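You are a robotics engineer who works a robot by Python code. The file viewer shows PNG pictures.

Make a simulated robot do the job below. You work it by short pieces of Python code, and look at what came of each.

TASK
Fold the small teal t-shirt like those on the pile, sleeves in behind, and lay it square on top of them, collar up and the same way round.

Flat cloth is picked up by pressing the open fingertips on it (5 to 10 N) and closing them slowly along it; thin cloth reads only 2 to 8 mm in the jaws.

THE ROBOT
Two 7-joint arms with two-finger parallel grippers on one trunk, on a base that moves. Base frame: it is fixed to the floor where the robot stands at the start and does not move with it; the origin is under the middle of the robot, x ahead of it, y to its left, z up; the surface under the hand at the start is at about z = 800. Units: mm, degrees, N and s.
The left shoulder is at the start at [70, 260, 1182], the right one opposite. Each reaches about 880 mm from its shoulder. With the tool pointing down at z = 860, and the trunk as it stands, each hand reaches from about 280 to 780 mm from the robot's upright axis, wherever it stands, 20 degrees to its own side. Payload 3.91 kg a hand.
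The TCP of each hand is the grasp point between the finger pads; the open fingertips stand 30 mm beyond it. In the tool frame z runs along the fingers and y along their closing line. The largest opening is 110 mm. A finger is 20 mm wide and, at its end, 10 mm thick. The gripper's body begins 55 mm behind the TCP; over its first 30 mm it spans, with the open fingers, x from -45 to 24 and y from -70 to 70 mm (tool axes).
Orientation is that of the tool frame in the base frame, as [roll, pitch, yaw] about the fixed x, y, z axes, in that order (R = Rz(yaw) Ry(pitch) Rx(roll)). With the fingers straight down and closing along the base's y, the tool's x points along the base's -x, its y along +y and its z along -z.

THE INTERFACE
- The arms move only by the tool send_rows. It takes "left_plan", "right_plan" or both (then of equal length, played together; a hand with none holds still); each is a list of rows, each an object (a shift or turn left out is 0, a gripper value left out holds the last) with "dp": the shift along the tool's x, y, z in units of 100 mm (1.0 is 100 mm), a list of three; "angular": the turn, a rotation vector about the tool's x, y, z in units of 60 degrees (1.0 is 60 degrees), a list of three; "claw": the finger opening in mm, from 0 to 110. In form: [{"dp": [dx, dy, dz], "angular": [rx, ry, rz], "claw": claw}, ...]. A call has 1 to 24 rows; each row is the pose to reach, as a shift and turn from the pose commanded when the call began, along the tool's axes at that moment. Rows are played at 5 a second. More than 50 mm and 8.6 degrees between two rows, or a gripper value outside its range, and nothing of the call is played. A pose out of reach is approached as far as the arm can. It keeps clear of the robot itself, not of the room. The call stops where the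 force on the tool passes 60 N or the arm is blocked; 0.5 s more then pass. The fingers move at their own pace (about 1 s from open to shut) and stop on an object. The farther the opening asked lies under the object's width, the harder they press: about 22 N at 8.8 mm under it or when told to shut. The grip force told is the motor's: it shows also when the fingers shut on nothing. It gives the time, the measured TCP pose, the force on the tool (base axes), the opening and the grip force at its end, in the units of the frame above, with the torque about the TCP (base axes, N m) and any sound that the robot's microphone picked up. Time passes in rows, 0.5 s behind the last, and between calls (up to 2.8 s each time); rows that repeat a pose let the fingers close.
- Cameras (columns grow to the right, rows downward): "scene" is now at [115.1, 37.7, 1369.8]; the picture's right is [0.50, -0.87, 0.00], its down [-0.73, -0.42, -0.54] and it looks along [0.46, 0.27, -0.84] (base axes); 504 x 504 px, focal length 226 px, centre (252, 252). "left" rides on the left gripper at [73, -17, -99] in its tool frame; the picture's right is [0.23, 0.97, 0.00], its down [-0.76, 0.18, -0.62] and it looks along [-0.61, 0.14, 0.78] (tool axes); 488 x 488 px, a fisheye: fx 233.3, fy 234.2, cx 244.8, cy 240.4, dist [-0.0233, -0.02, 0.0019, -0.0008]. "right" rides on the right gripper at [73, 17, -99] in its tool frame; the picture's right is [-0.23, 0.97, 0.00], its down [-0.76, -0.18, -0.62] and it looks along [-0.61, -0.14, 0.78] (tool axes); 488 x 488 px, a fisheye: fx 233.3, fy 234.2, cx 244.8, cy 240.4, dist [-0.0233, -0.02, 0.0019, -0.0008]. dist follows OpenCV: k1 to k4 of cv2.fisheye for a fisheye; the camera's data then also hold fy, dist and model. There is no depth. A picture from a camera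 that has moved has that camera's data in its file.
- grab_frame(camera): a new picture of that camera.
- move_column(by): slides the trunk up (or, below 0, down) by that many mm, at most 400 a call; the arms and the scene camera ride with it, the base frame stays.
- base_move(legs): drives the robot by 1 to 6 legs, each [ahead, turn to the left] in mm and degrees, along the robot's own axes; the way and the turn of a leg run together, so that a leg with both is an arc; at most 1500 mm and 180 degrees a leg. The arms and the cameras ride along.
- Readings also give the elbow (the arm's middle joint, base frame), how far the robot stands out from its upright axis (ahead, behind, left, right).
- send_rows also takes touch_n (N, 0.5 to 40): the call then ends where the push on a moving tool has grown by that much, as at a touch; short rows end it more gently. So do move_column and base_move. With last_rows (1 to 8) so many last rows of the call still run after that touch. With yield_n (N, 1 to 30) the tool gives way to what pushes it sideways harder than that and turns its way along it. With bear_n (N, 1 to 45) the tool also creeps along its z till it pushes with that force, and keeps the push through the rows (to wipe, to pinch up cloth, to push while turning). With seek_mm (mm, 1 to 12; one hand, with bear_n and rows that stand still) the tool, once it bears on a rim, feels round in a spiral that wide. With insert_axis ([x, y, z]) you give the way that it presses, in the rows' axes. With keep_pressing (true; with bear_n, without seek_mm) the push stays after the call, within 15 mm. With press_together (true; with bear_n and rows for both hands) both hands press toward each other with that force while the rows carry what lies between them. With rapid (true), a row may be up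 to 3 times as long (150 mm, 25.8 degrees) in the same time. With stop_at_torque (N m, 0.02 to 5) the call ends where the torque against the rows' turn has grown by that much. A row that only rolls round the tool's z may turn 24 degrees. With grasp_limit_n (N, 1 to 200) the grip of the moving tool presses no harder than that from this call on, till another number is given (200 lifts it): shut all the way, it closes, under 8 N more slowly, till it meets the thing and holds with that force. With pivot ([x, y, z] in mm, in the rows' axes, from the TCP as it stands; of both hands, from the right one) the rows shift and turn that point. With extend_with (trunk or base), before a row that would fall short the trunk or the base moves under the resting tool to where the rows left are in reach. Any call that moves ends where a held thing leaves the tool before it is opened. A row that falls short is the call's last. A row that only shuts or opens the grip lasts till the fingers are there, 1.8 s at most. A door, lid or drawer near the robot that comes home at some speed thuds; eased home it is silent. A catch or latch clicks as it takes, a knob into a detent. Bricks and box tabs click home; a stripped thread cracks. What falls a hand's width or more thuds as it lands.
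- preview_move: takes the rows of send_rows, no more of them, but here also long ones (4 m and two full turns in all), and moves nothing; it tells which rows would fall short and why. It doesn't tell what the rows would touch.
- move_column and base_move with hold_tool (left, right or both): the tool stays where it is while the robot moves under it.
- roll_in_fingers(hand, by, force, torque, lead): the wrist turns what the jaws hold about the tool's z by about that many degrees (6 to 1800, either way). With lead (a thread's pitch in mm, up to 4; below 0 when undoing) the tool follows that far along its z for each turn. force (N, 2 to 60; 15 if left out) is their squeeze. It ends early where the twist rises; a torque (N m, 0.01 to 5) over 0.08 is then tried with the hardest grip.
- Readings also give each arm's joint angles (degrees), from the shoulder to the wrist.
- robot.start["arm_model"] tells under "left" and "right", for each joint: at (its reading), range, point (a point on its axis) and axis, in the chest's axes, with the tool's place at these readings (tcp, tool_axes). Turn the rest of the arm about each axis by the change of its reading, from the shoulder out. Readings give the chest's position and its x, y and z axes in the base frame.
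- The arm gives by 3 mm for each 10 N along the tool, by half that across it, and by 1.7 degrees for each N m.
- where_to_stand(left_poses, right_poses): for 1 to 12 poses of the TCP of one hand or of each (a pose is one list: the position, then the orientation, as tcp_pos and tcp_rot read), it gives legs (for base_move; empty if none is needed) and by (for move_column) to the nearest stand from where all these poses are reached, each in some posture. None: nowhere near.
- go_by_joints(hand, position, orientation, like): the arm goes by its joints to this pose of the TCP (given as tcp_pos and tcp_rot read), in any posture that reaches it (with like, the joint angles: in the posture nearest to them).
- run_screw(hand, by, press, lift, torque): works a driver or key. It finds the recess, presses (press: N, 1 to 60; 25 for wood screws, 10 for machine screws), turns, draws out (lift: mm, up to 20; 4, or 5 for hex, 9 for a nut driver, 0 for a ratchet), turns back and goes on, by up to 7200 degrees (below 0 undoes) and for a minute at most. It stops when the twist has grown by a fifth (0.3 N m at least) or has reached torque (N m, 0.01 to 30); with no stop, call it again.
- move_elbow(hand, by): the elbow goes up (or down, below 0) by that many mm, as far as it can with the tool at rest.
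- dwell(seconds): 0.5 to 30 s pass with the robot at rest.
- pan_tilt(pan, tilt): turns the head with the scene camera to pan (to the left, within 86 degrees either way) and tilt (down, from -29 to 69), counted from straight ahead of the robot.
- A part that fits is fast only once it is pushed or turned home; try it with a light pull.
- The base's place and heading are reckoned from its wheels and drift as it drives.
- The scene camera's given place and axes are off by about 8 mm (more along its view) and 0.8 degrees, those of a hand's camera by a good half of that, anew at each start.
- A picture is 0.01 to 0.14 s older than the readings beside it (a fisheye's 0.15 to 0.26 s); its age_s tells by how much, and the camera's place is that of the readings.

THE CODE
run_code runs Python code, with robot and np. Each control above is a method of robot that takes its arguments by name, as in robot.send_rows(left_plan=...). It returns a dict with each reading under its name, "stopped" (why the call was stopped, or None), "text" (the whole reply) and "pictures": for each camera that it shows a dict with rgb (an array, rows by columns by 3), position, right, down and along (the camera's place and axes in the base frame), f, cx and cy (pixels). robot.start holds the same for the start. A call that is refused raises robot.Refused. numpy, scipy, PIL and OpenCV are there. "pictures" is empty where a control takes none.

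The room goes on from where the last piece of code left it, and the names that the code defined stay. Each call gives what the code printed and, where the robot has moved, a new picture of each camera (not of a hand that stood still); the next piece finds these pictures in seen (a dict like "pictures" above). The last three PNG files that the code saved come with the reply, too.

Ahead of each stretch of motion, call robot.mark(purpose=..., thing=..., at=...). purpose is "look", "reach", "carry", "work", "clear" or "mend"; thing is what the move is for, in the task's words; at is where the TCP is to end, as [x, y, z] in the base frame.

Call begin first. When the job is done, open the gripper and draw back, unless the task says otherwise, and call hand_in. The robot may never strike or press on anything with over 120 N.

Request:
begin()

```text
The code runs in /workdir/runs/start0.
t: 0.0
left_tcp_pos: [373.9, 437.0, 1093.9]
left_tcp_rot: [-180.0, 0.0, 180.0]
left_wrist_force: [0.0, 0.0, 0.0]
left_moment: [0.0, 0.0, 0.0]
left_opening: 110.1
left_grip_force: 0.0
left_joint angles: [-13.0, 131.6, 16.4, 126.7, -62.7, 30.8, 145.4]
left_elbow: [157.0, 537.0, 1426.0]
right_tcp_pos: [316.2, 28.6, 1142.9]
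right_tcp_rot: [179.8, 0.0, 179.9]
right_wrist_force: [0.0, 0.0, 0.0]
right_moment: [0.0, 0.0, 0.0]
right_opening: 110.1
right_grip_force: 0.0
right_joint angles: [129.0, -1.9, -82.2, 116.1, -75.3, 36.9, -144.1]
right_elbow: [360.0, -217.0, 1423.0]
trunk travel left (down, up): [-692.0, 248.0]
robot x, y, heading: [-1.1, -2.6, 0.2]
stands out: [440.0, 280.0, 620.0, 320.0]
chest position: [0.1, 0.3, 1181.8]
chest axes: [[1.0, 0.0, -0.0001], [0.0, 1.0, -0.0002], [0.0001, 0.0002, 1.0]]
head pan, tilt: [30.0, 57.6]
at 0 s; pictures: scene, right, left
```

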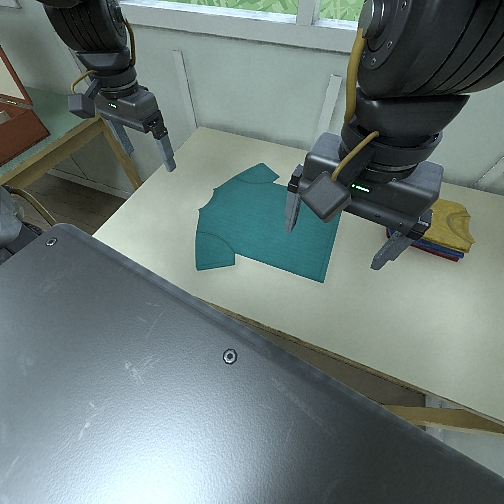

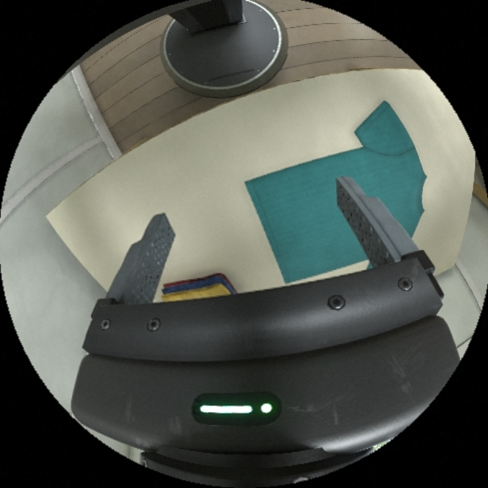

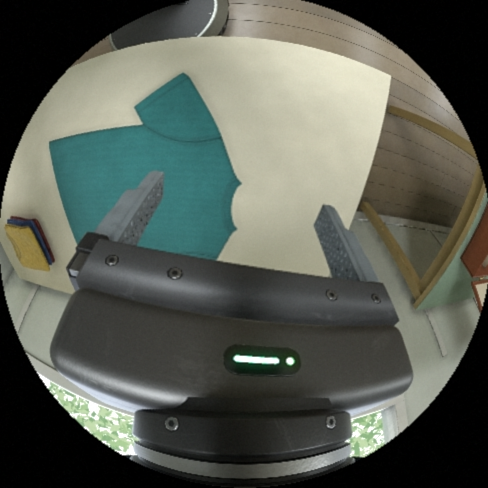

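```python
import cv2, json
from PIL import Image
S=robot.start
print(S.keys())
for k,p in S['pictures'].items():
    print(k,{a:(b if a!='rgb' else b.shape) for a,b in p.items()})
    Image.fromarray(p['rgb']).resize((1500,1500),Image.BICUBIC).save(f'{k}_big.png')
print(S['arm_model'])
```

```text
dict_keys(['stopped', 'text', 't', 'left_tcp_pos', 'left_tcp_rot', 'left_wrist_force', 'left_moment', 'left_opening', 'left_grip_force', 'left_joint angles', 'left_elbow', 'right_tcp_pos', 'right_tcp_rot', 'right_wrist_force', 'right_moment', 'right_opening', 'right_grip_force', 'right_joint angles', 'right_elbow', 'trunk travel left (down, up)', 'robot x, y, heading', 'stands out', 'chest position', 'chest axes', 'head pan, tilt', 'pictures', 'arm_model'])
scene {'position': array([ 115.1,   37.7, 1369.8]), 'right': array([ 4.993e-01, -8.664e-01,  1.000e-04]), 'down': array([-0.7319, -0.4218, -0.5351]), 'along': array([ 0.4637,  0.2671, -0.8448]), 'f': 226.4, 'cx': 252.0, 'cy': 252.0, 'age_s': 0.093, 'rgb': (504, 504, 3)}
right {'position': array([ 244.3,   44.9, 1241.1]), 'right': array([0.2304, 0.9731, 0.0032]), 'down': array([ 0.7614, -0.1824,  0.6221]), 'along': array([ 0.6058, -0.1409, -0.783 ]), 'f': 233.3, 'cx': 244.8, 'cy': 240.4, 'fy': 234.2, 'dist': array([-0.0233, -0.02  ,  0.0019, -0.0008]), 'model': 'fisheye', 'age_s': 0.214, 'rgb': (488, 488, 3)}
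left {'position': array([ 299.9,  420.2, 1193. ]), 'right': array([-0.2264,  0.974 ,  0.0011]), 'down': array([0.7624, 0.1765, 0.6226]), 'along': array([ 0.6063,  0.1418, -0.7825]), 'f': 233.3, 'cx': 244.8, 'cy': 240.4, 'fy': 234.2, 'dist': array([-0.0233, -0.02  ,  0.0019, -0.0008]), 'model': 'fisheye', 'age_s': 0.187, 'rgb': (488, 488, 3)}
{'left': {'at': [-13.0, 131.6, 16.37, 126.67, -62.66, 30.81, 145.35], 'range': [[-66.0, 170.0], [-23.0, 147.0], [-147.0, 147.0], [2.0, 144.0], [-84.0, 84.0], [-115.0, 115.0], [-172.0, 172.0]], 'point': [[69.9, 187.5, 0.1], [69.9, 259.9, 0.1], [86.8, 344.8, 73.6], [156.8, 537.0, 244.7], [340.8, 413.7, 169.0], [373.5, 436.3, 102.4], [373.5, 436.3, 47.4]], 'axis': [[0.0, -1.0, -0.0002], [0.9744, 0.0, -0.2248], [-0.1493, -0.7476, -0.6471], [0.1133, 0.6372, -0.7623], [-0.7064, -0.4879, -0.5128], [-0.5686, 0.8226, 0.0006], [-0.0003, -0.0009, 1.0]], 'slides': [False, False, False, False, False, False, False], 'tcp': [373.6, 436.5, -87.6], 'tool_axes': [[-1.0, -0.0001, -0.0003], [-0.0001, 1.0, 0.0009], [0.0003, 0.0009, -1.0]]}, 'right': {'at': [129.03, -1.86, -82.19, 116.11, -75.28, 36.94, -144.12], 'range': [[-66.0, 170.0], [-23.0, 147.0], [-147.0, 147.0], [2.0, 144.0], [-84.0, 84.0], [-115.0, 115.0], [-172.0, 172.0]], 'point': [[69.9, -188.0, 0.0], [69.9, -260.4, 0.0], [158.0, -256.7, 71.5], [360.2, -217.4, 240.9], [278.0, 0.0, 213.1], [315.8, 27.4, 151.2], [315.8, 27.6, 96.2]], 'axis': [[0.0, -1.0, -0.0002], [0.6298, 0.0002, -0.7767], [0.7763, 0.0324, 0.6295], [-0.6206, -0.1359, 0.7723], [0.6484, 0.4649, 0.6029], [-0.5841, 0.8117, 0.0024], [0.0005, 0.0033, -1.0]], 'slides': [False, False, False, False, False, False, False], 'tcp': [315.9, 28.1, -38.8], 'tool_axes': [[-1.0, 0.0025, -0.0005], [0.0025, 1.0, 0.0033], [0.0005, 0.0033, -1.0]]}}
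at 0 s; pictures: scene_big.png, right_big.png, left_big.png
```

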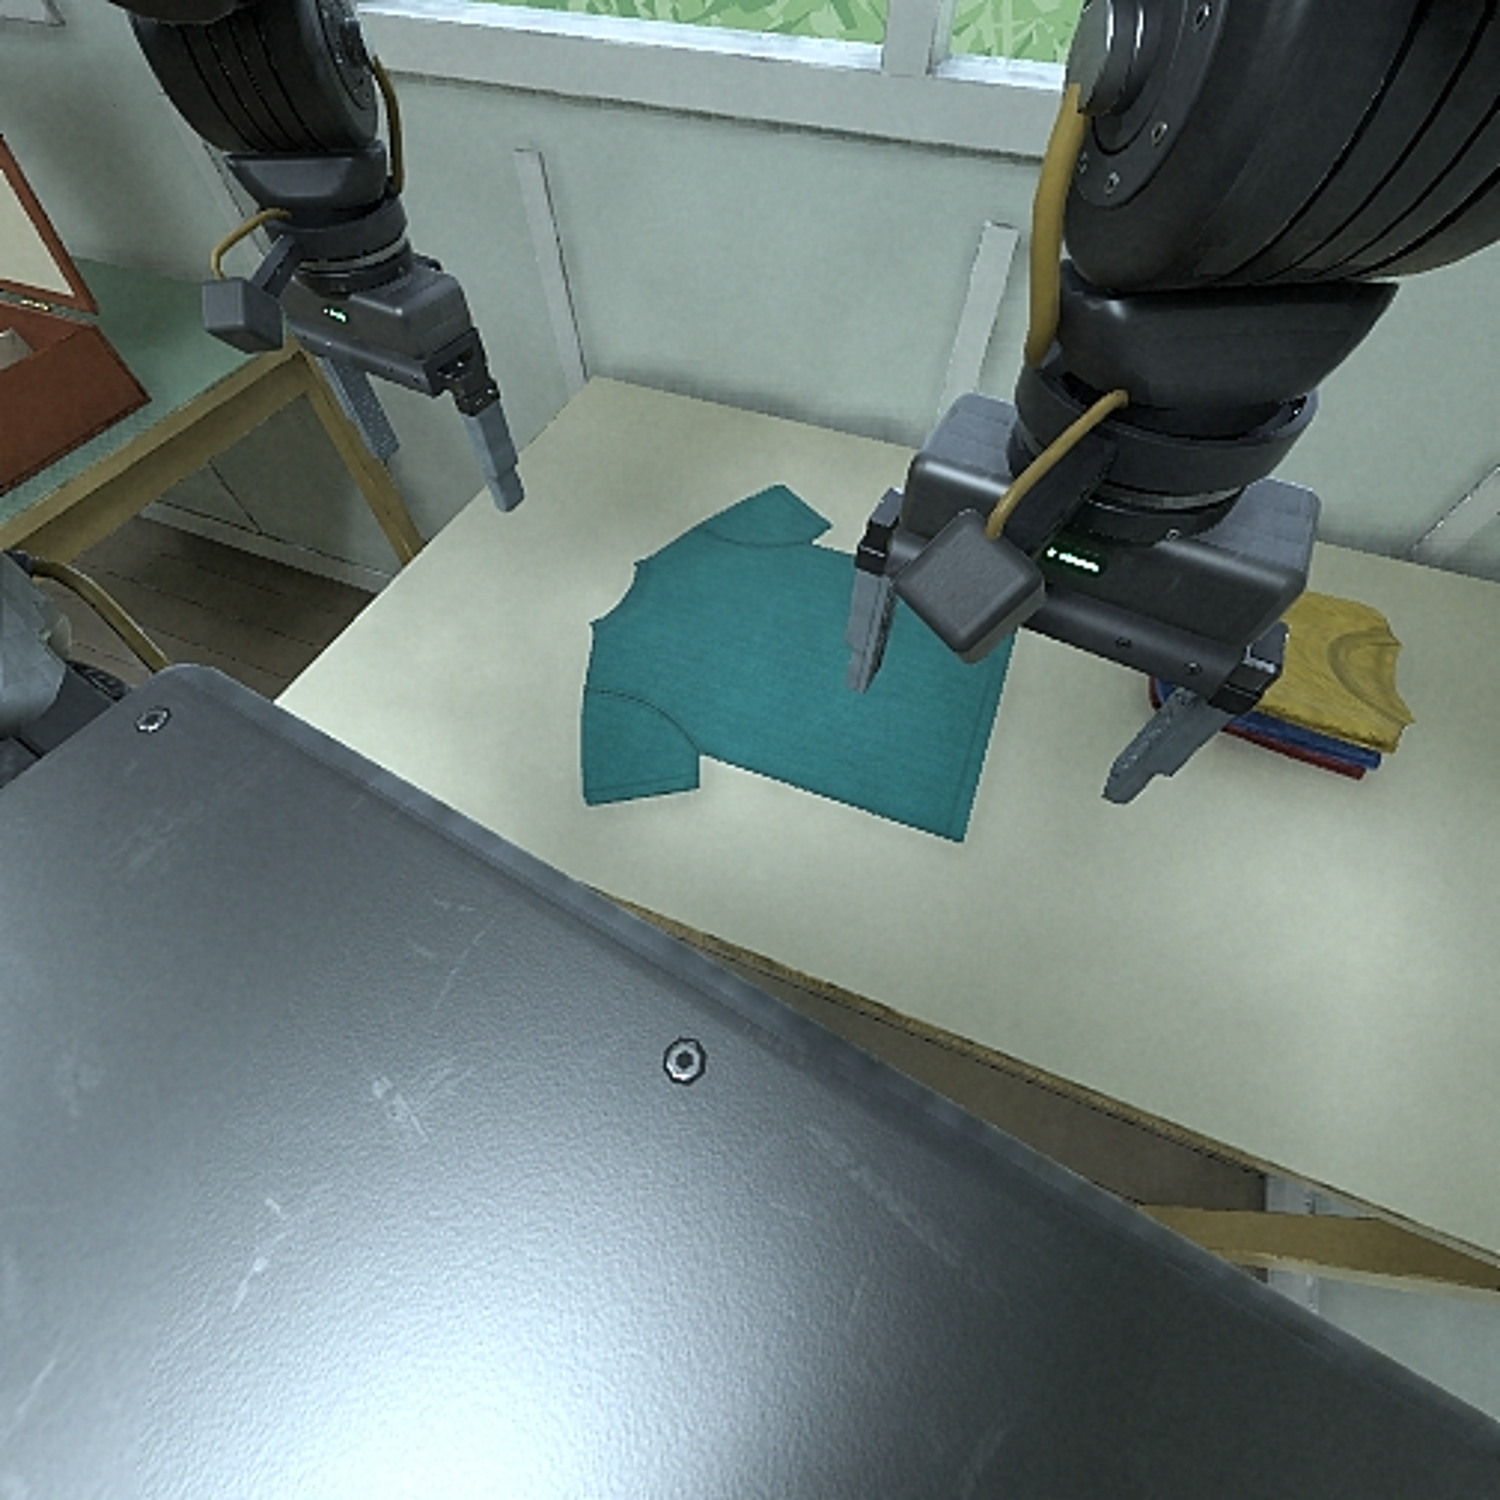

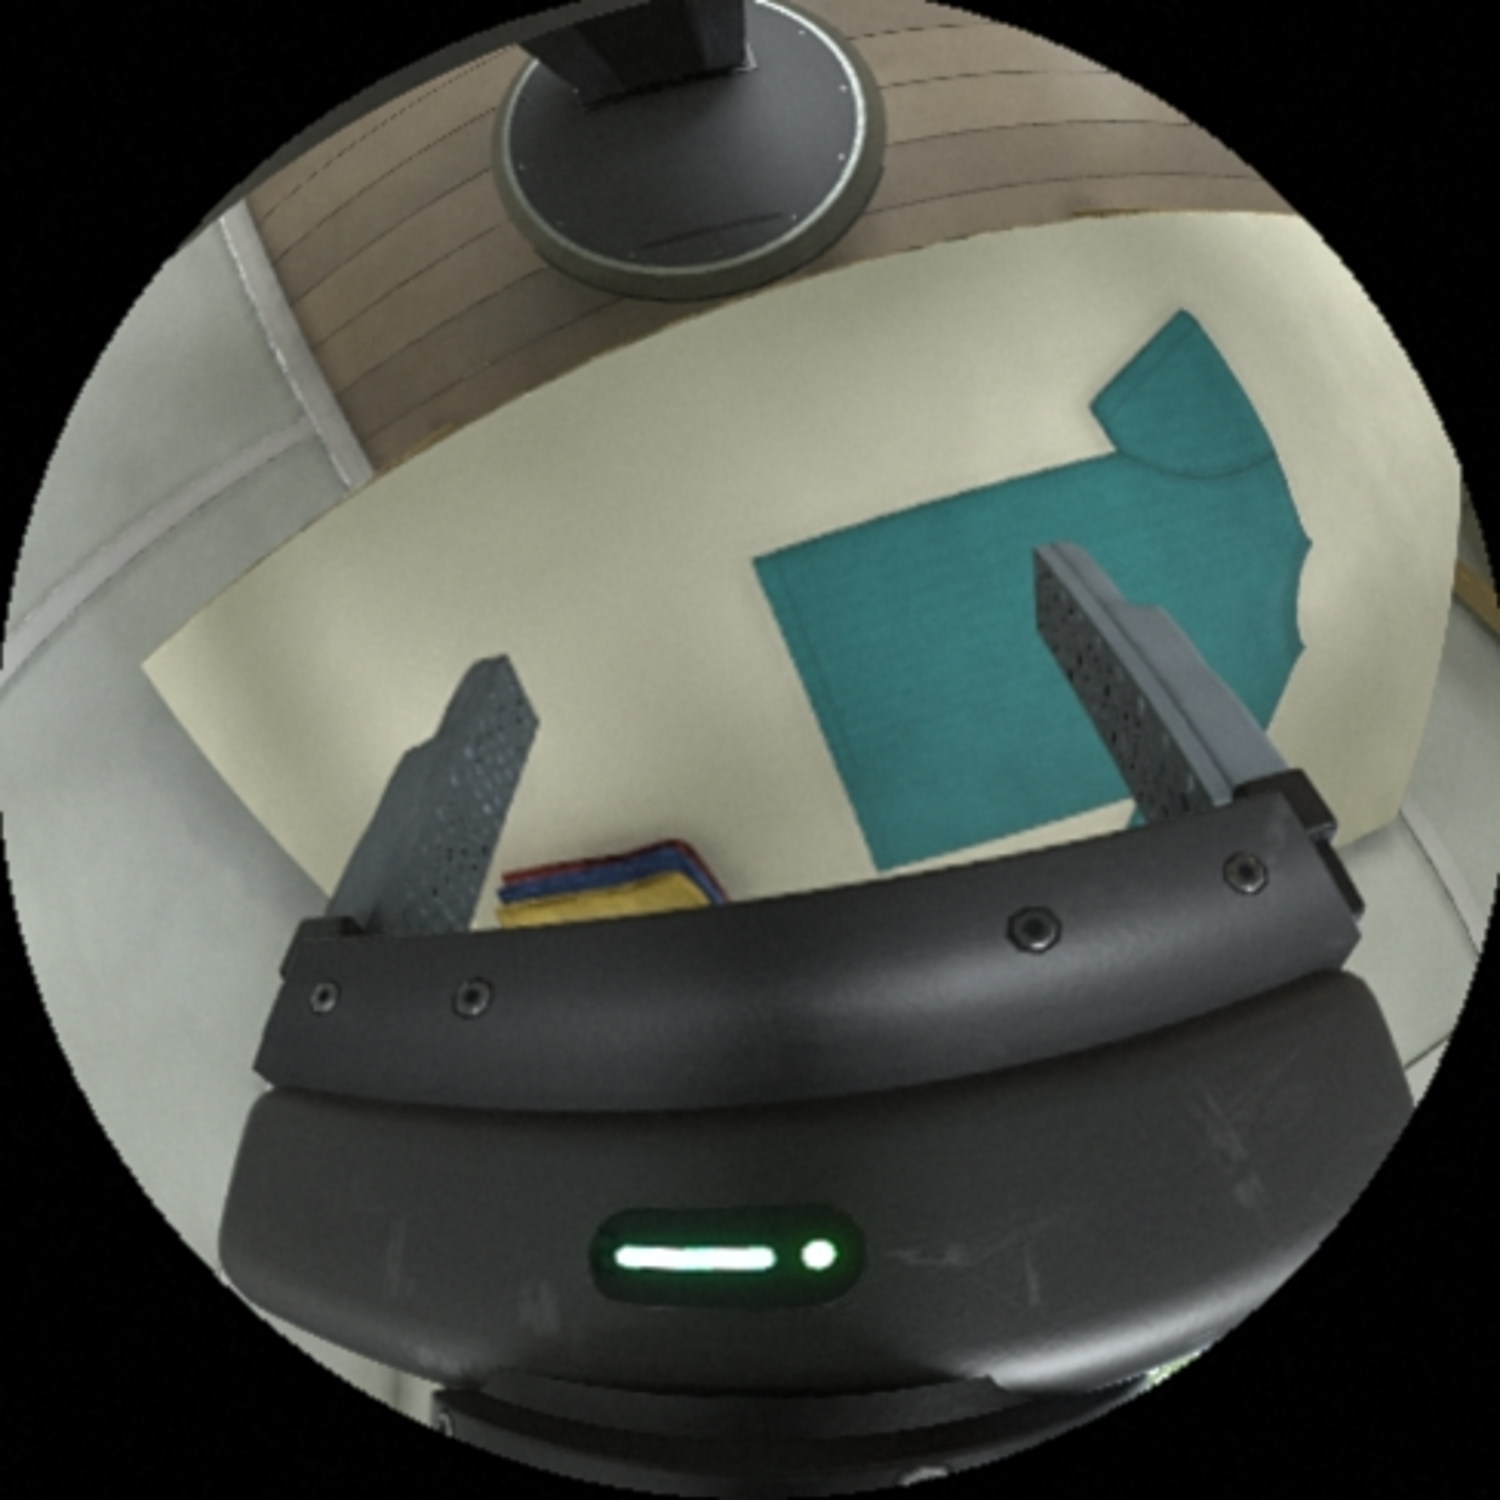

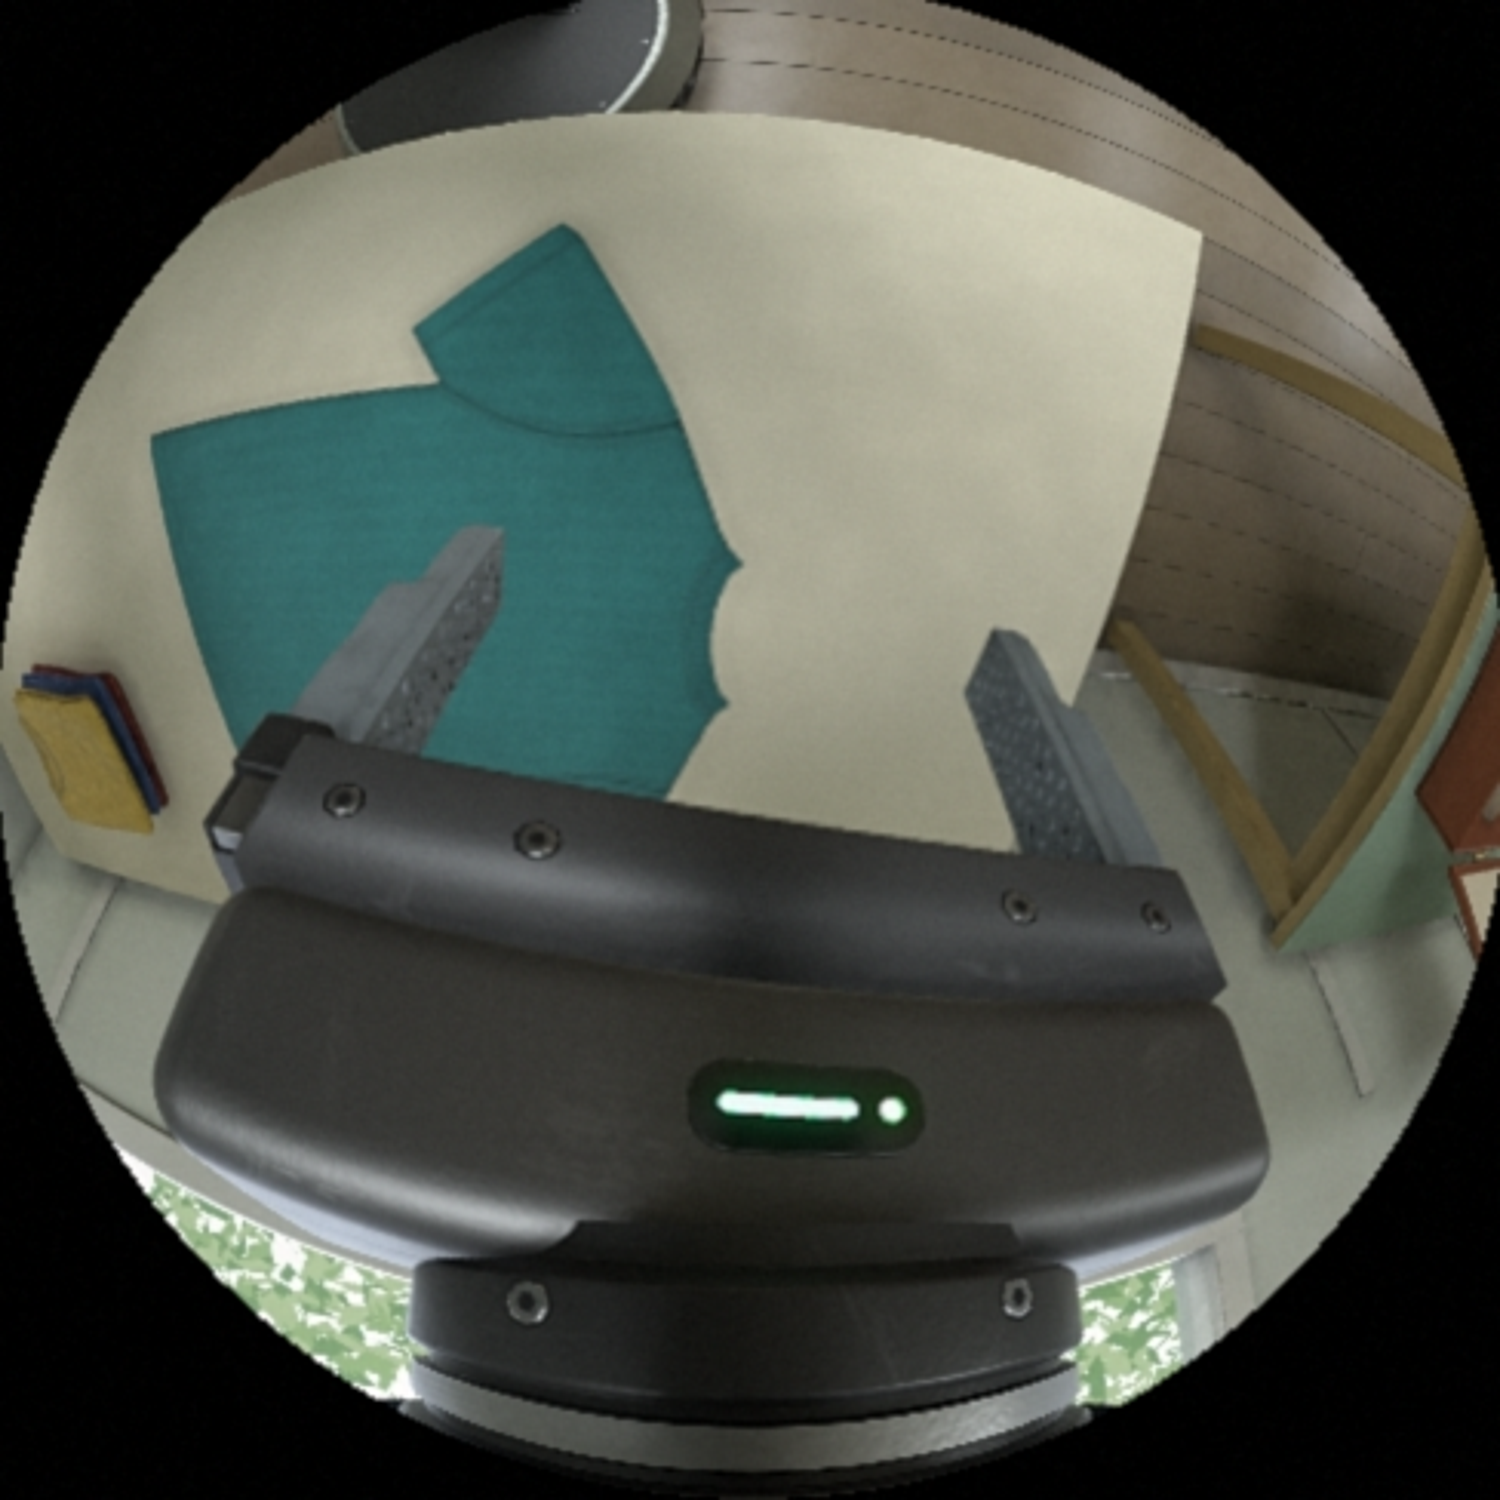

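```python
def proj(p,P):
    P=np.asarray(P,float); d=P-p['position']
    x=d@p['right']; y=d@p['down']; z=d@p['along']
    if p.get('model')=='fisheye':
        r=np.hypot(x,y); th=np.arctan2(r,z); k=p['dist']
        td=th*(1+k[0]*th**2+k[1]*th**4+k[2]*th**6+k[3]*th**8)
        s=td/np.maximum(r,1e-9)
        u=p['cx']+p['f']*x*s; v=p['cy']+p['fy']*y*s
        bad=th>1.35
    else:
        u=p['cx']+p['f']*x/z; v=p['cy']+p['f']*y/z; bad=z<=1
    u=np.where(bad,-1e3,u)
    return np.stack([u,v],-1)
def ray(p,u,v):
    if p.get('model')=='fisheye':
        a=(u-p['cx'])/p['f']; b=(v-p['cy'])/p['fy']; td=np.hypot(a,b); k=p['dist']; th=td
        for _ in range(30):
            th=td/(1+k[0]*th**2+k[1]*th**4+k[2]*th**6+k[3]*th**8)
        d=np.array([a/td*np.sin(th),b/td*np.sin(th),np.cos(th)])
    else:
        d=np.array([(u-p['cx'])/p['f'],(v-p['cy'])/p['f'],1.])
    d=d[0]*p['right']+d[1]*p['down']+d[2]*p['along']
    return d/np.linalg.norm(d)
def hit(p,u,v,z=800):
    d=ray(p,u,v); return p['position']+d*(z-p['position'][2])/d[2]
def tri(obs):
    A=np.zeros((3,3)); b=np.zeros(3)
    for p,u,v in obs:
        d=ray(p,u,v); M=np.eye(3)-np.outer(d,d); A+=M; b+=M@p['position']
    X=np.linalg.solve(A,b)
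    return X,[float(np.linalg.norm(np.cross(X-p['position'],ray(p,u,v)))) for p,u,v in obs]
def ortho(p,z=800,xr=(150,850),yr=(-400,650),s=1.4,grid=50,gain=1.0):
    # picture: up = +x, left = +y
    H=int((xr[1]-xr[0])*s); W=int((yr[1]-yr[0])*s)
    X=xr[1]-(np.arange(H)+.5)/s; Y=yr[1]-(np.arange(W)+.5)/s
    XX,YY=np.meshgrid(X,Y,indexing='ij')
    uv=proj(p,np.stack([XX,YY,np.full_like(XX,z)],-1)).astype(np.float32)
    im=cv2.remap(p['rgb'],uv[...,0],uv[...,1],cv2.INTER_CUBIC)
    im=np.clip(im.astype(float)*gain,0,255).astype(np.uint8)
    if grid:
        ov=im.copy()
        for x in range(int(np.ceil(xr[0]/grid))*grid,xr[1]+1,grid):
            r=int((xr[1]-x)*s); cv2.line(ov,(0,r),(W,r),(255,255,255),1); cv2.putText(im,str(x),(2,r-2),0,.45,(255,0,0),1);cv2.putText(ov,str(x),(2,r-2),0,.45,(255,0,0),1)
        for y in range(int(np.ceil(yr[0]/grid))*grid,yr[1]+1,grid):
            c=int((yr[1]-y)*s); cv2.line(ov,(c,0),(c,H),(255,255,255),1); cv2.putText(im,str(y),(c+2,14),0,.45,(255,0,0),1);cv2.putText(ov,str(y),(c+2,14),0,.45,(255,0,0),1)
        im=cv2.addWeighted(im,.72,ov,.28,0)
    return im
def save(im,n): Image.fromarray(im).save(n)
P0=S['pictures']
for k in P0: save(ortho(P0[k]),f'o_{k}.png')
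f=488/1500; g=504/1500
def px(k,u,v): 
    s=g if k=='scene' else f
    return (P0[k],u*s-.5,v*s-.5)
pts={'hem_near':[('scene',963,842),('right',752,559),('left',151,437)],
'armpit_near':[('scene',700,755),('right',1116,450),('left',438,381)],
'sl_near_low':[('scene',699,788),('right',1090,406),('left',413,329)],
'sl_near_top':[('scene',588,805),('right',1184,309),('left',567,223)],
'neck_near':[('scene',591,622),('right',1312,543),('left',743,565)],
'neck_far':[('scene',635,563),('right',1306,648),('left',729,706)],
'tab_fl':[('scene',594,377),('right',1396,817)]}
for n,o in pts.items():
    X,e=tri([px(*a) for a in o]); print(n,X.round(1),np.round(e,1),[hit(*px(*a))[:2].round(0) for a in o])
```

```text
hem_near [4.350e+02 1.000e-01 8.001e+02] [4.  0.5 4.4] [array([440.,  -1.]), array([435.,  -0.]), array([431.,   3.])]
armpit_near [393.8 258.2 806.6] [1.6 2.9 4.4] [array([399., 260.]), array([399., 262.]), array([391., 257.])]
sl_near_low [361.7 239.3 807.6] [1.6 2.1 3.2] [array([366., 241.]), array([366., 243.]), array([360., 237.])]
sl_near_top [294.6 320.1 808.6] [1.6 2.3 2.7] [array([298., 323.]), array([298., 327.]), array([292., 319.])]
neck_near [477.4 453.  812.8] [1.7 5.1 6.7] [array([488., 464.]), array([490., 466.]), array([476., 455.])]
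neck_far [580.7 466.6 811.7] [1.4 6.6 7.9] [array([592., 476.]), array([598., 481.]), array([579., 468.])]
tab_fl [885.3 752.7 815.8] [4.6 4.6] [array([900., 771.]), array([917., 783.])]
at 0 s; pictures: o_scene.png, o_right.png, o_left.png
```

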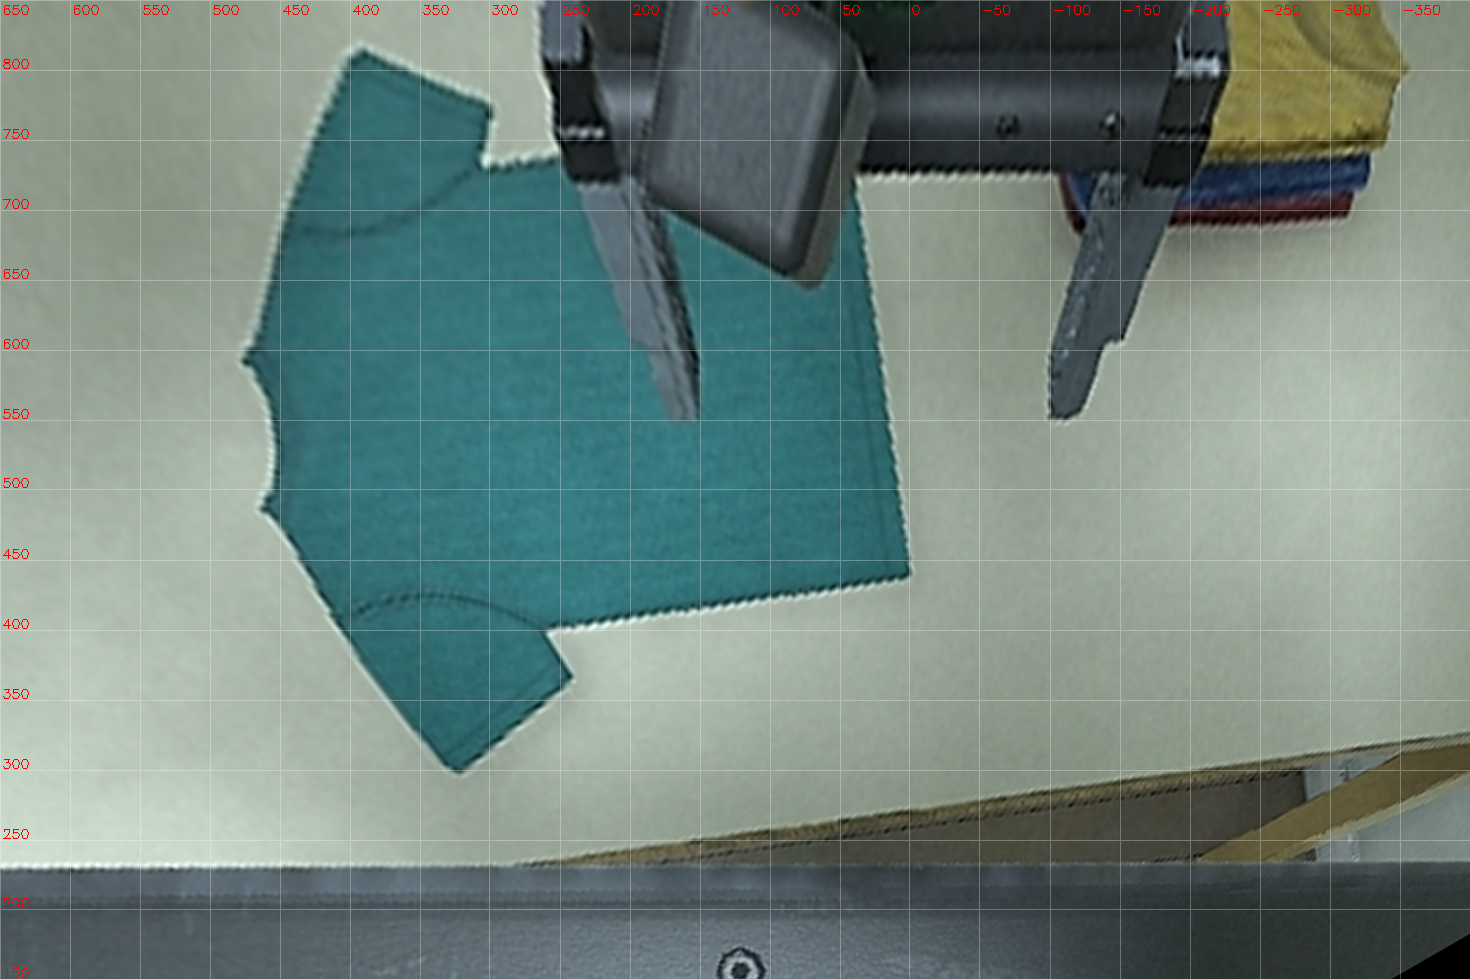

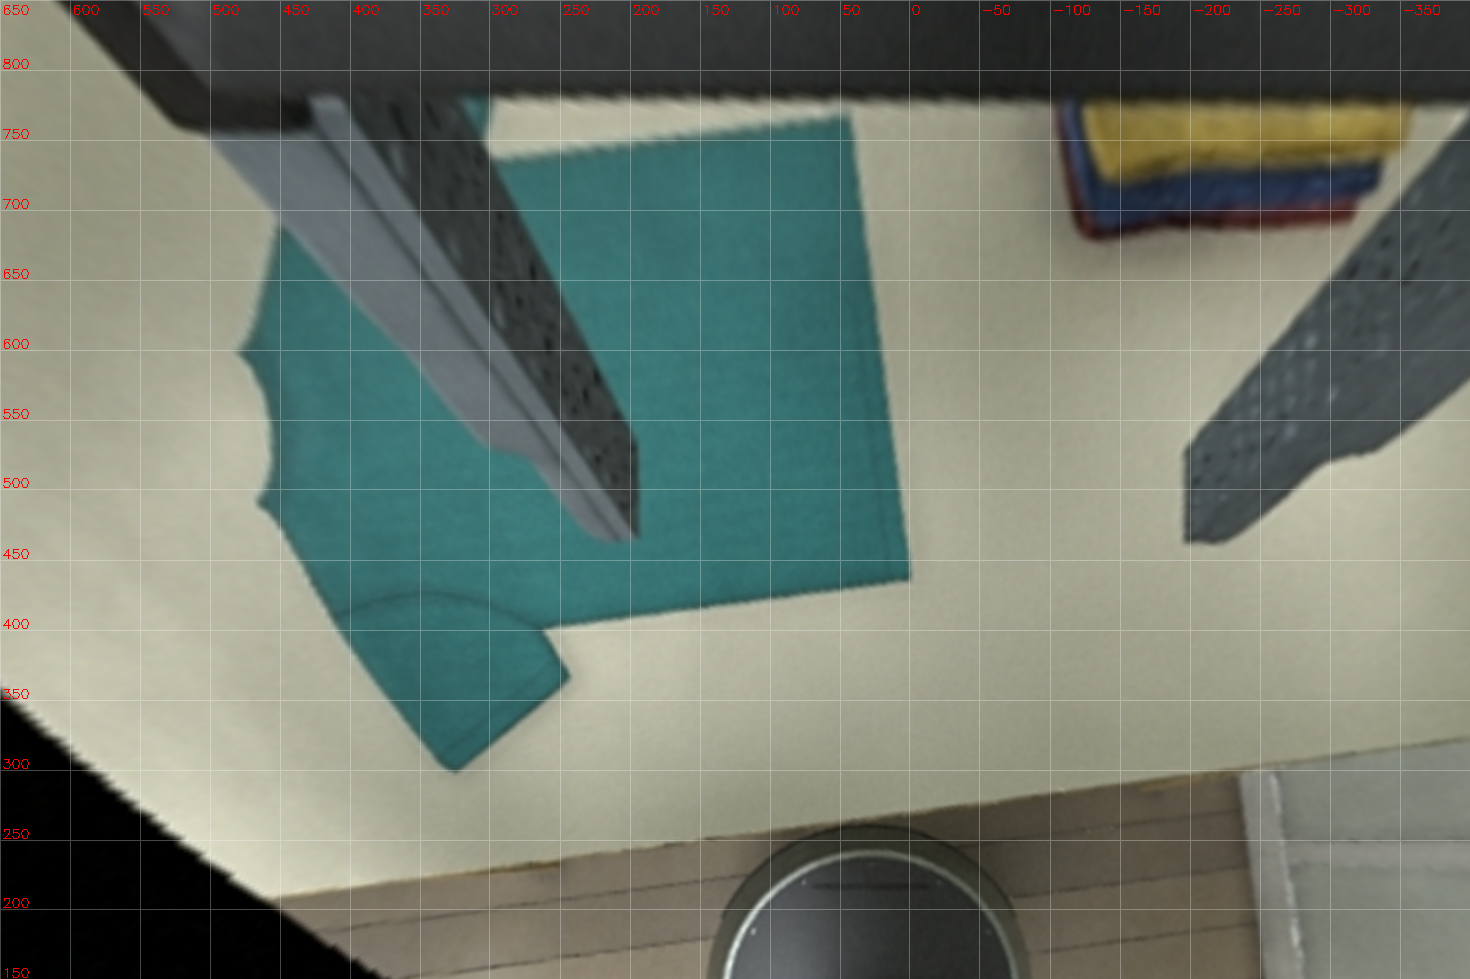

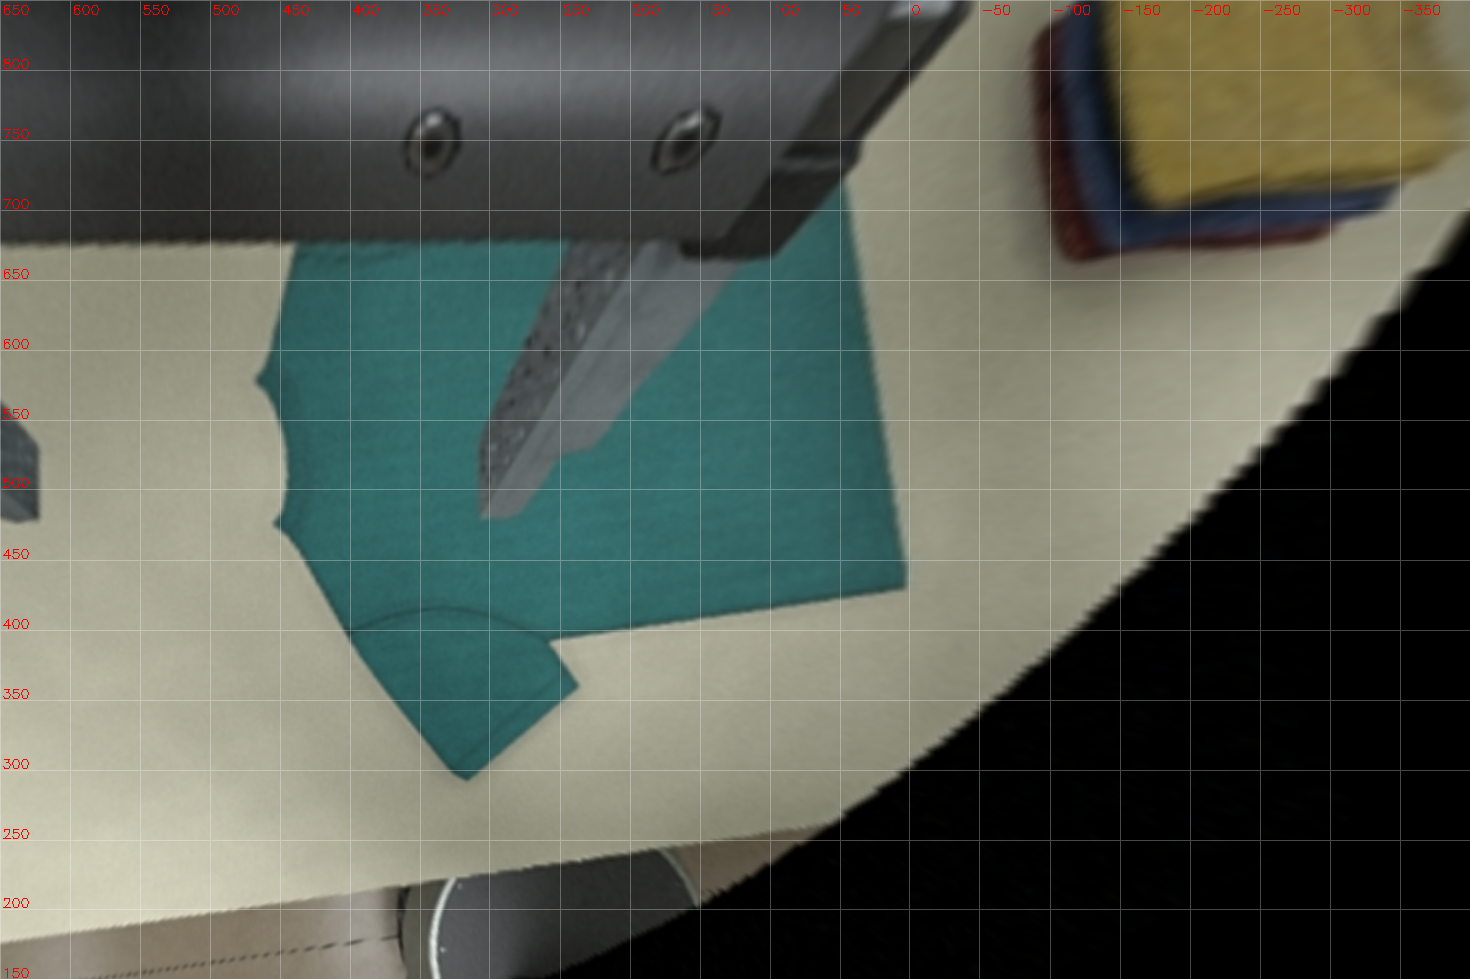

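```python
def crop(p,box,k=10,gain=1.):
    a=np.clip(p['rgb'].astype(float)*gain,0,255).astype(np.uint8)
    im=Image.fromarray(a).crop(box); return im.resize((im.width*k,im.height*k),Image.LANCZOS)
crop(P0['scene'],(375,180,495,275),11,1.3).save('a.png')
crop(P0['left'],(0,200,80,290),12,1.4).save('b.png')
a=ortho(P0['scene'],z=835,xr=(600,950),yr=(-400,-50),s=2.2,gain=1.3);b=ortho(P0['left'],z=835,xr=(600,950),yr=(-400,-50),s=2.2,gain=1.3)
save(np.hstack([a,b]),'c.png')
```

```text
at 0 s; pictures: a.png, b.png, c.png
```

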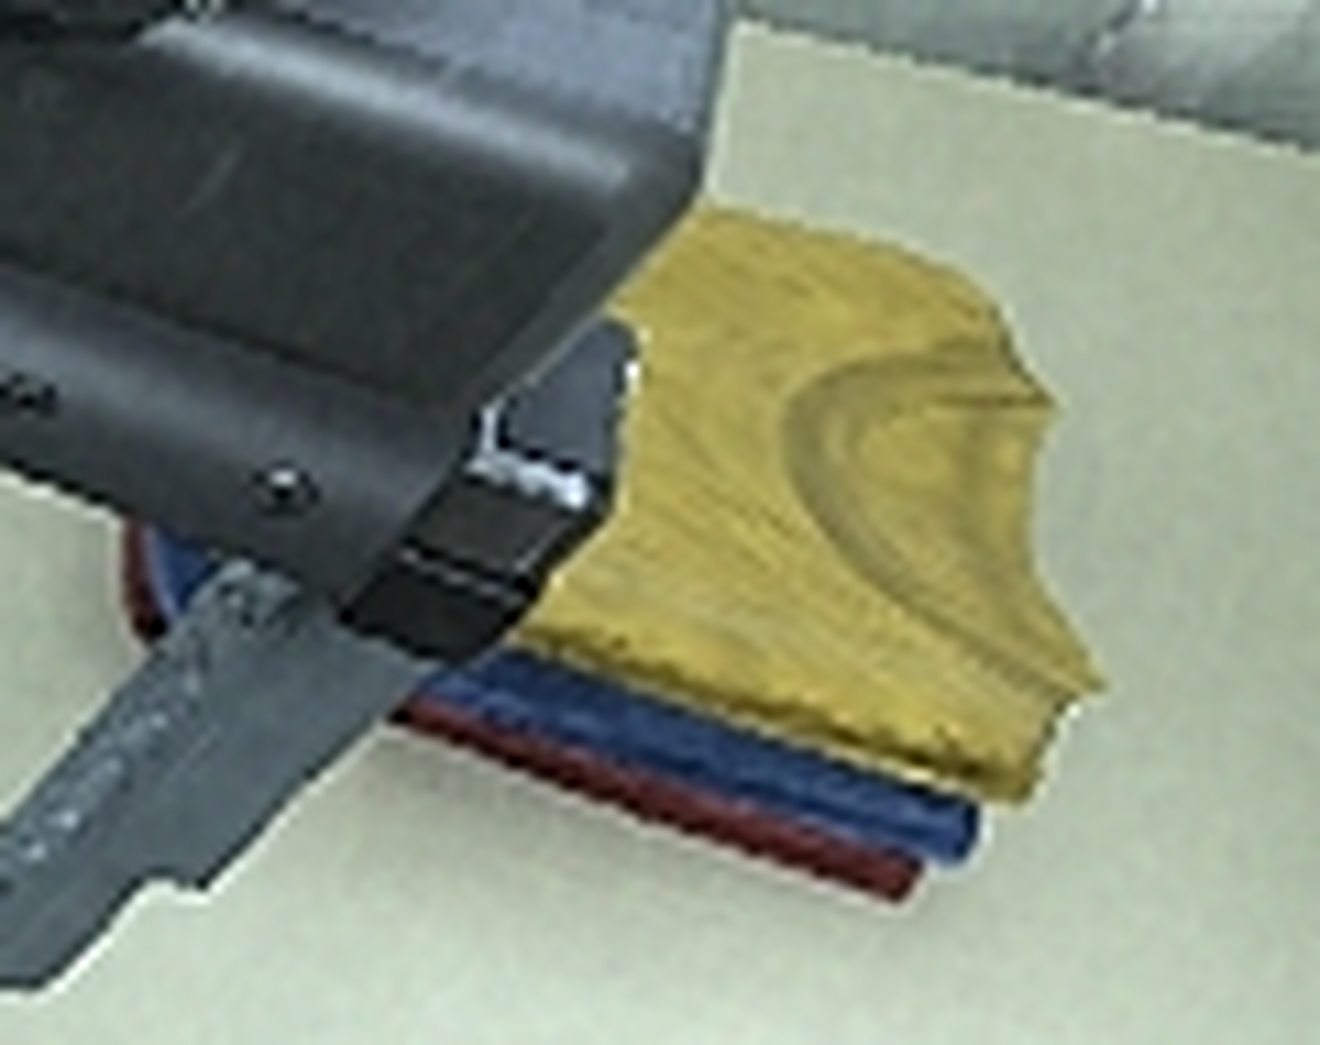

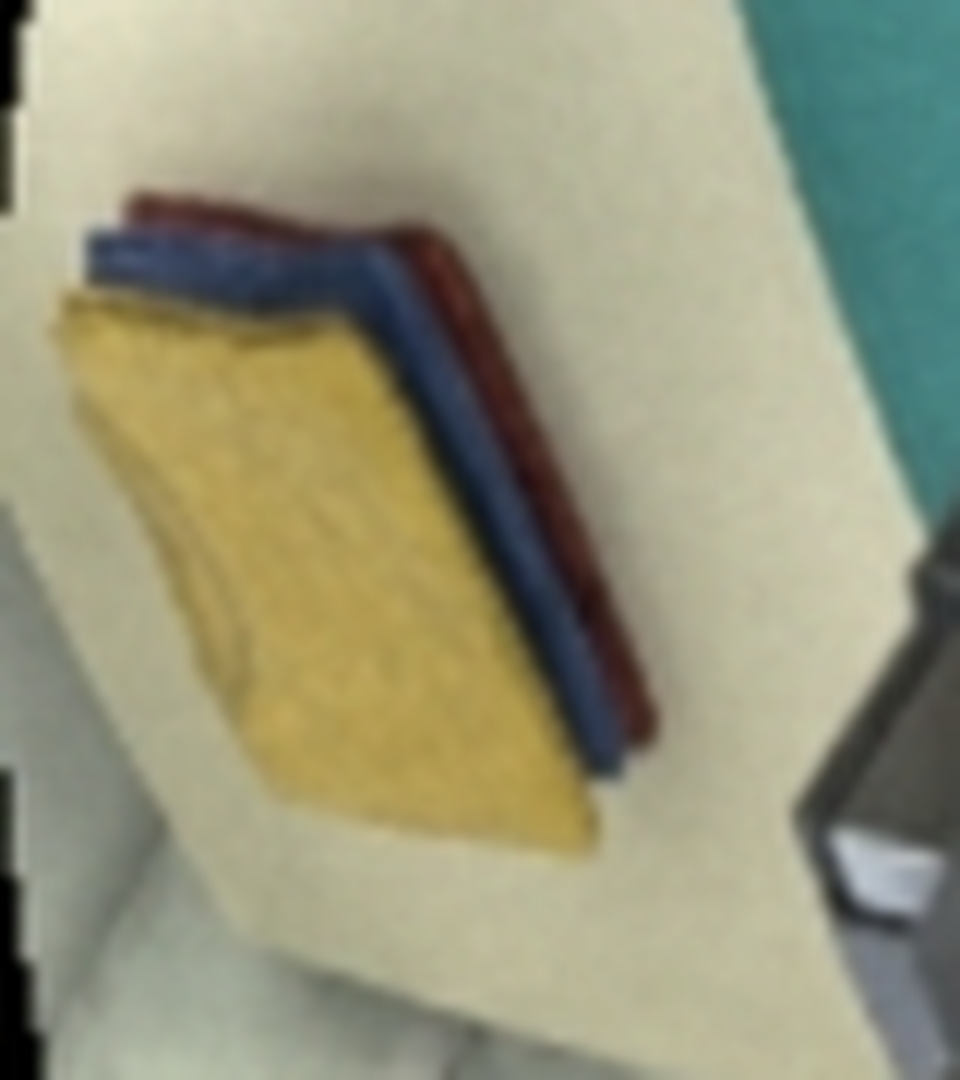

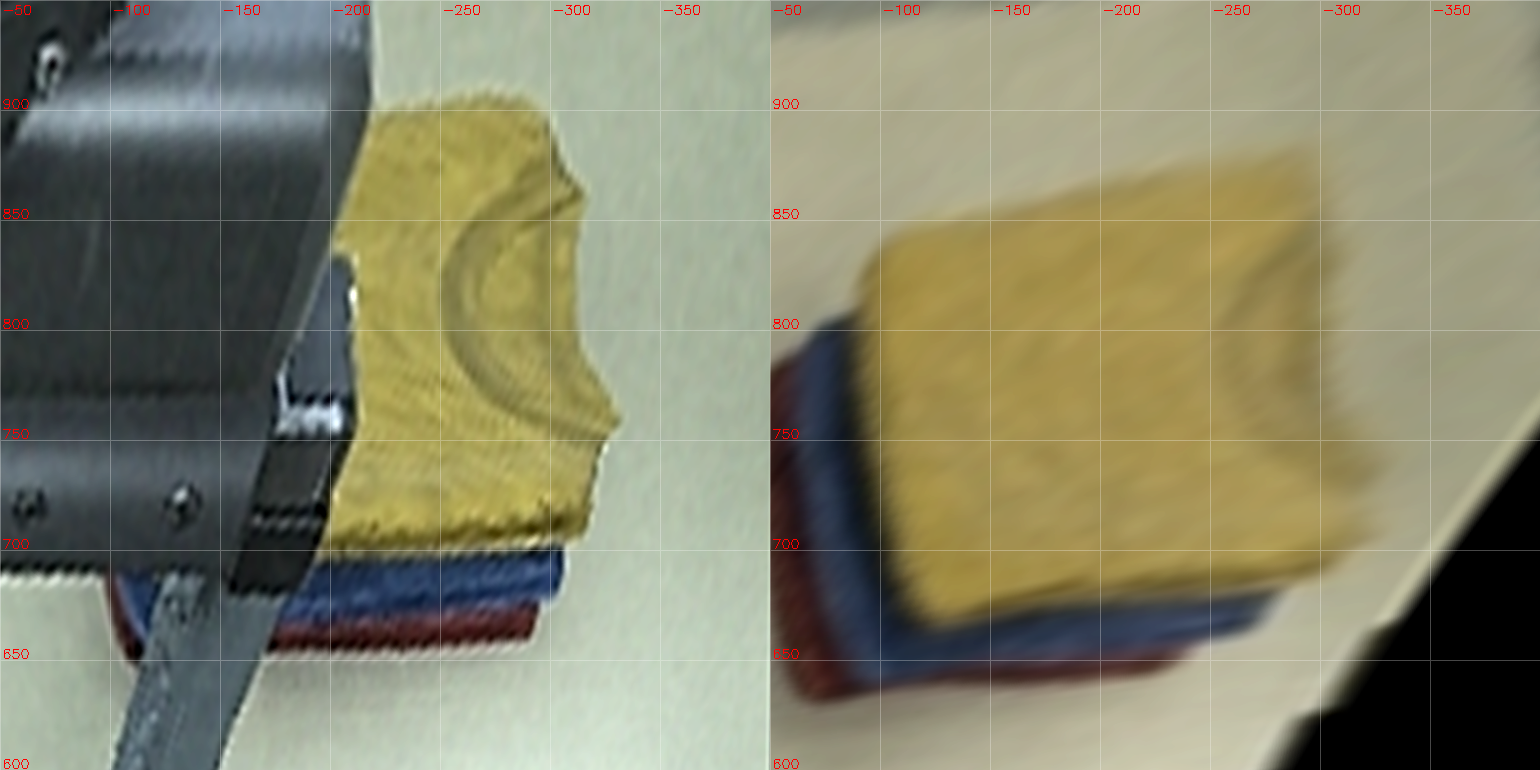

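```python
from scipy.spatial.transform import Rotation as Ro, Slerp
from scipy.optimize import least_squares
def L_(u,v): return (P0['left'],u/12-.5,200+v/12-.5)
def S_(u,v): return (P0['scene'],375+u/11-.5,180+v/11-.5)
for n,o in {'y_nl':[px('right',678,872),L_(345,318)],'y_nr':[px('right',497,915),L_(62,305),S_(1025,790)],'y_fr':[L_(280,795),S_(975,280)],
            'r_nr':[px('right',503,876),L_(132,197),S_(905,900)],'r_nl':[px('right',676,840),L_(435,228)]}.items():
    X,e=tri(o); print(n,X.round(1),np.round(e,1))
print('y_fl',hit(*L_(597,850),z=850))
save(np.vstack([ortho(P0['right'],z=0,xr=(-400,500),yr=(-900,900),s=.7,grid=100,gain=1.5),ortho(P0['right'],z=200,xr=(-400,400),yr=(-900,900),s=.7,grid=100,gain=1.5)]),'a.png')
AM=S['arm_model']
def fk(h,q,full=False):
    m=AM[h]; R=np.eye(3); t=np.zeros(3); pts=[]
    for i in range(7):
        p=np.array(m['point'][i]); a=np.array(m['axis'][i]); a=a/np.linalg.norm(a)
        pts.append(R@p+t)
        Ri=Ro.from_rotvec(a*np.radians(q[i]-m['at'][i])).as_matrix()
        t=R@(p-Ri@p)+t; R=R@Ri
    T=np.array(m['tool_axes']).T
    return (R@np.array(m['tcp'])+t, R@T, np.array(pts)) if full else (R@np.array(m['tcp'])+t, R@T)
for h in AM:
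    p=np.array(AM[h]['point']); print(h,np.linalg.norm(p[3]-p[1]),np.linalg.norm(p[5]-p[3]),np.linalg.norm(np.array(AM[h]['tcp'])-p[5]))
def Rdown(yaw): return Ro.from_euler('xyz',[180,0,yaw],degrees=True).as_matrix()
print(robot.where_to_stand(left_poses=[[315,320,835,180,0,98],[590,360,850,180,0,98]],right_poses=[[455,22,835,180,0,98],[570,38,850,180,0,98]])['text'])
print(robot.where_to_stand(left_poses=[[790,380,835,180,0,98],[500,340,850,180,0,98]],right_poses=[[745,60,835,180,0,98],[620,38,850,180,0,98]])['text'])
print(robot.where_to_stand(left_poses=[[830,-110,880,180,0,188]],right_poses=[[690,-130,880,180,0,188]])['text'])
print(robot.where_to_stand(right_poses=[[830,-110,880,180,0,188]],left_poses=[[690,-130,880,180,0,188]])['text'])
```

```text
y_nl [ 665.4 -119.4  843.4] [6.2 6.2]
y_nr [ 702.2 -313.8  838. ] [4.7 8.2 5.1]
y_fr [ 881.7 -285.7  841.3] [7. 7.]
r_nr [ 697.  -317.   792.9] [3.5 7.8 5.3]
r_nl [ 673.6 -127.4  797. ] [6.3 6.3]
y_fl [815.67218875 -77.46368462 850.        ]
left 379.69090060205554 278.11628862761705 190.00013157890183
right 379.6786799387081 264.47020626149936 190.00131578491767
legs: [[0.0, -90.0], [-150.0, 0.0], [0.0, 90.0]]
by: 0.0
legs: [[0.0, 33.7], [270.4, 0.0], [0.0, -33.7]]
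by: 100.0
legs: [[0.0, -18.4], [237.2, 0.0], [0.0, 3.4]]
by: 0.0
legs: [[0.0, -18.4], [237.2, 0.0], [0.0, 18.4]]
by: 0.0
at 0 s; pictures: scene, a.png
```

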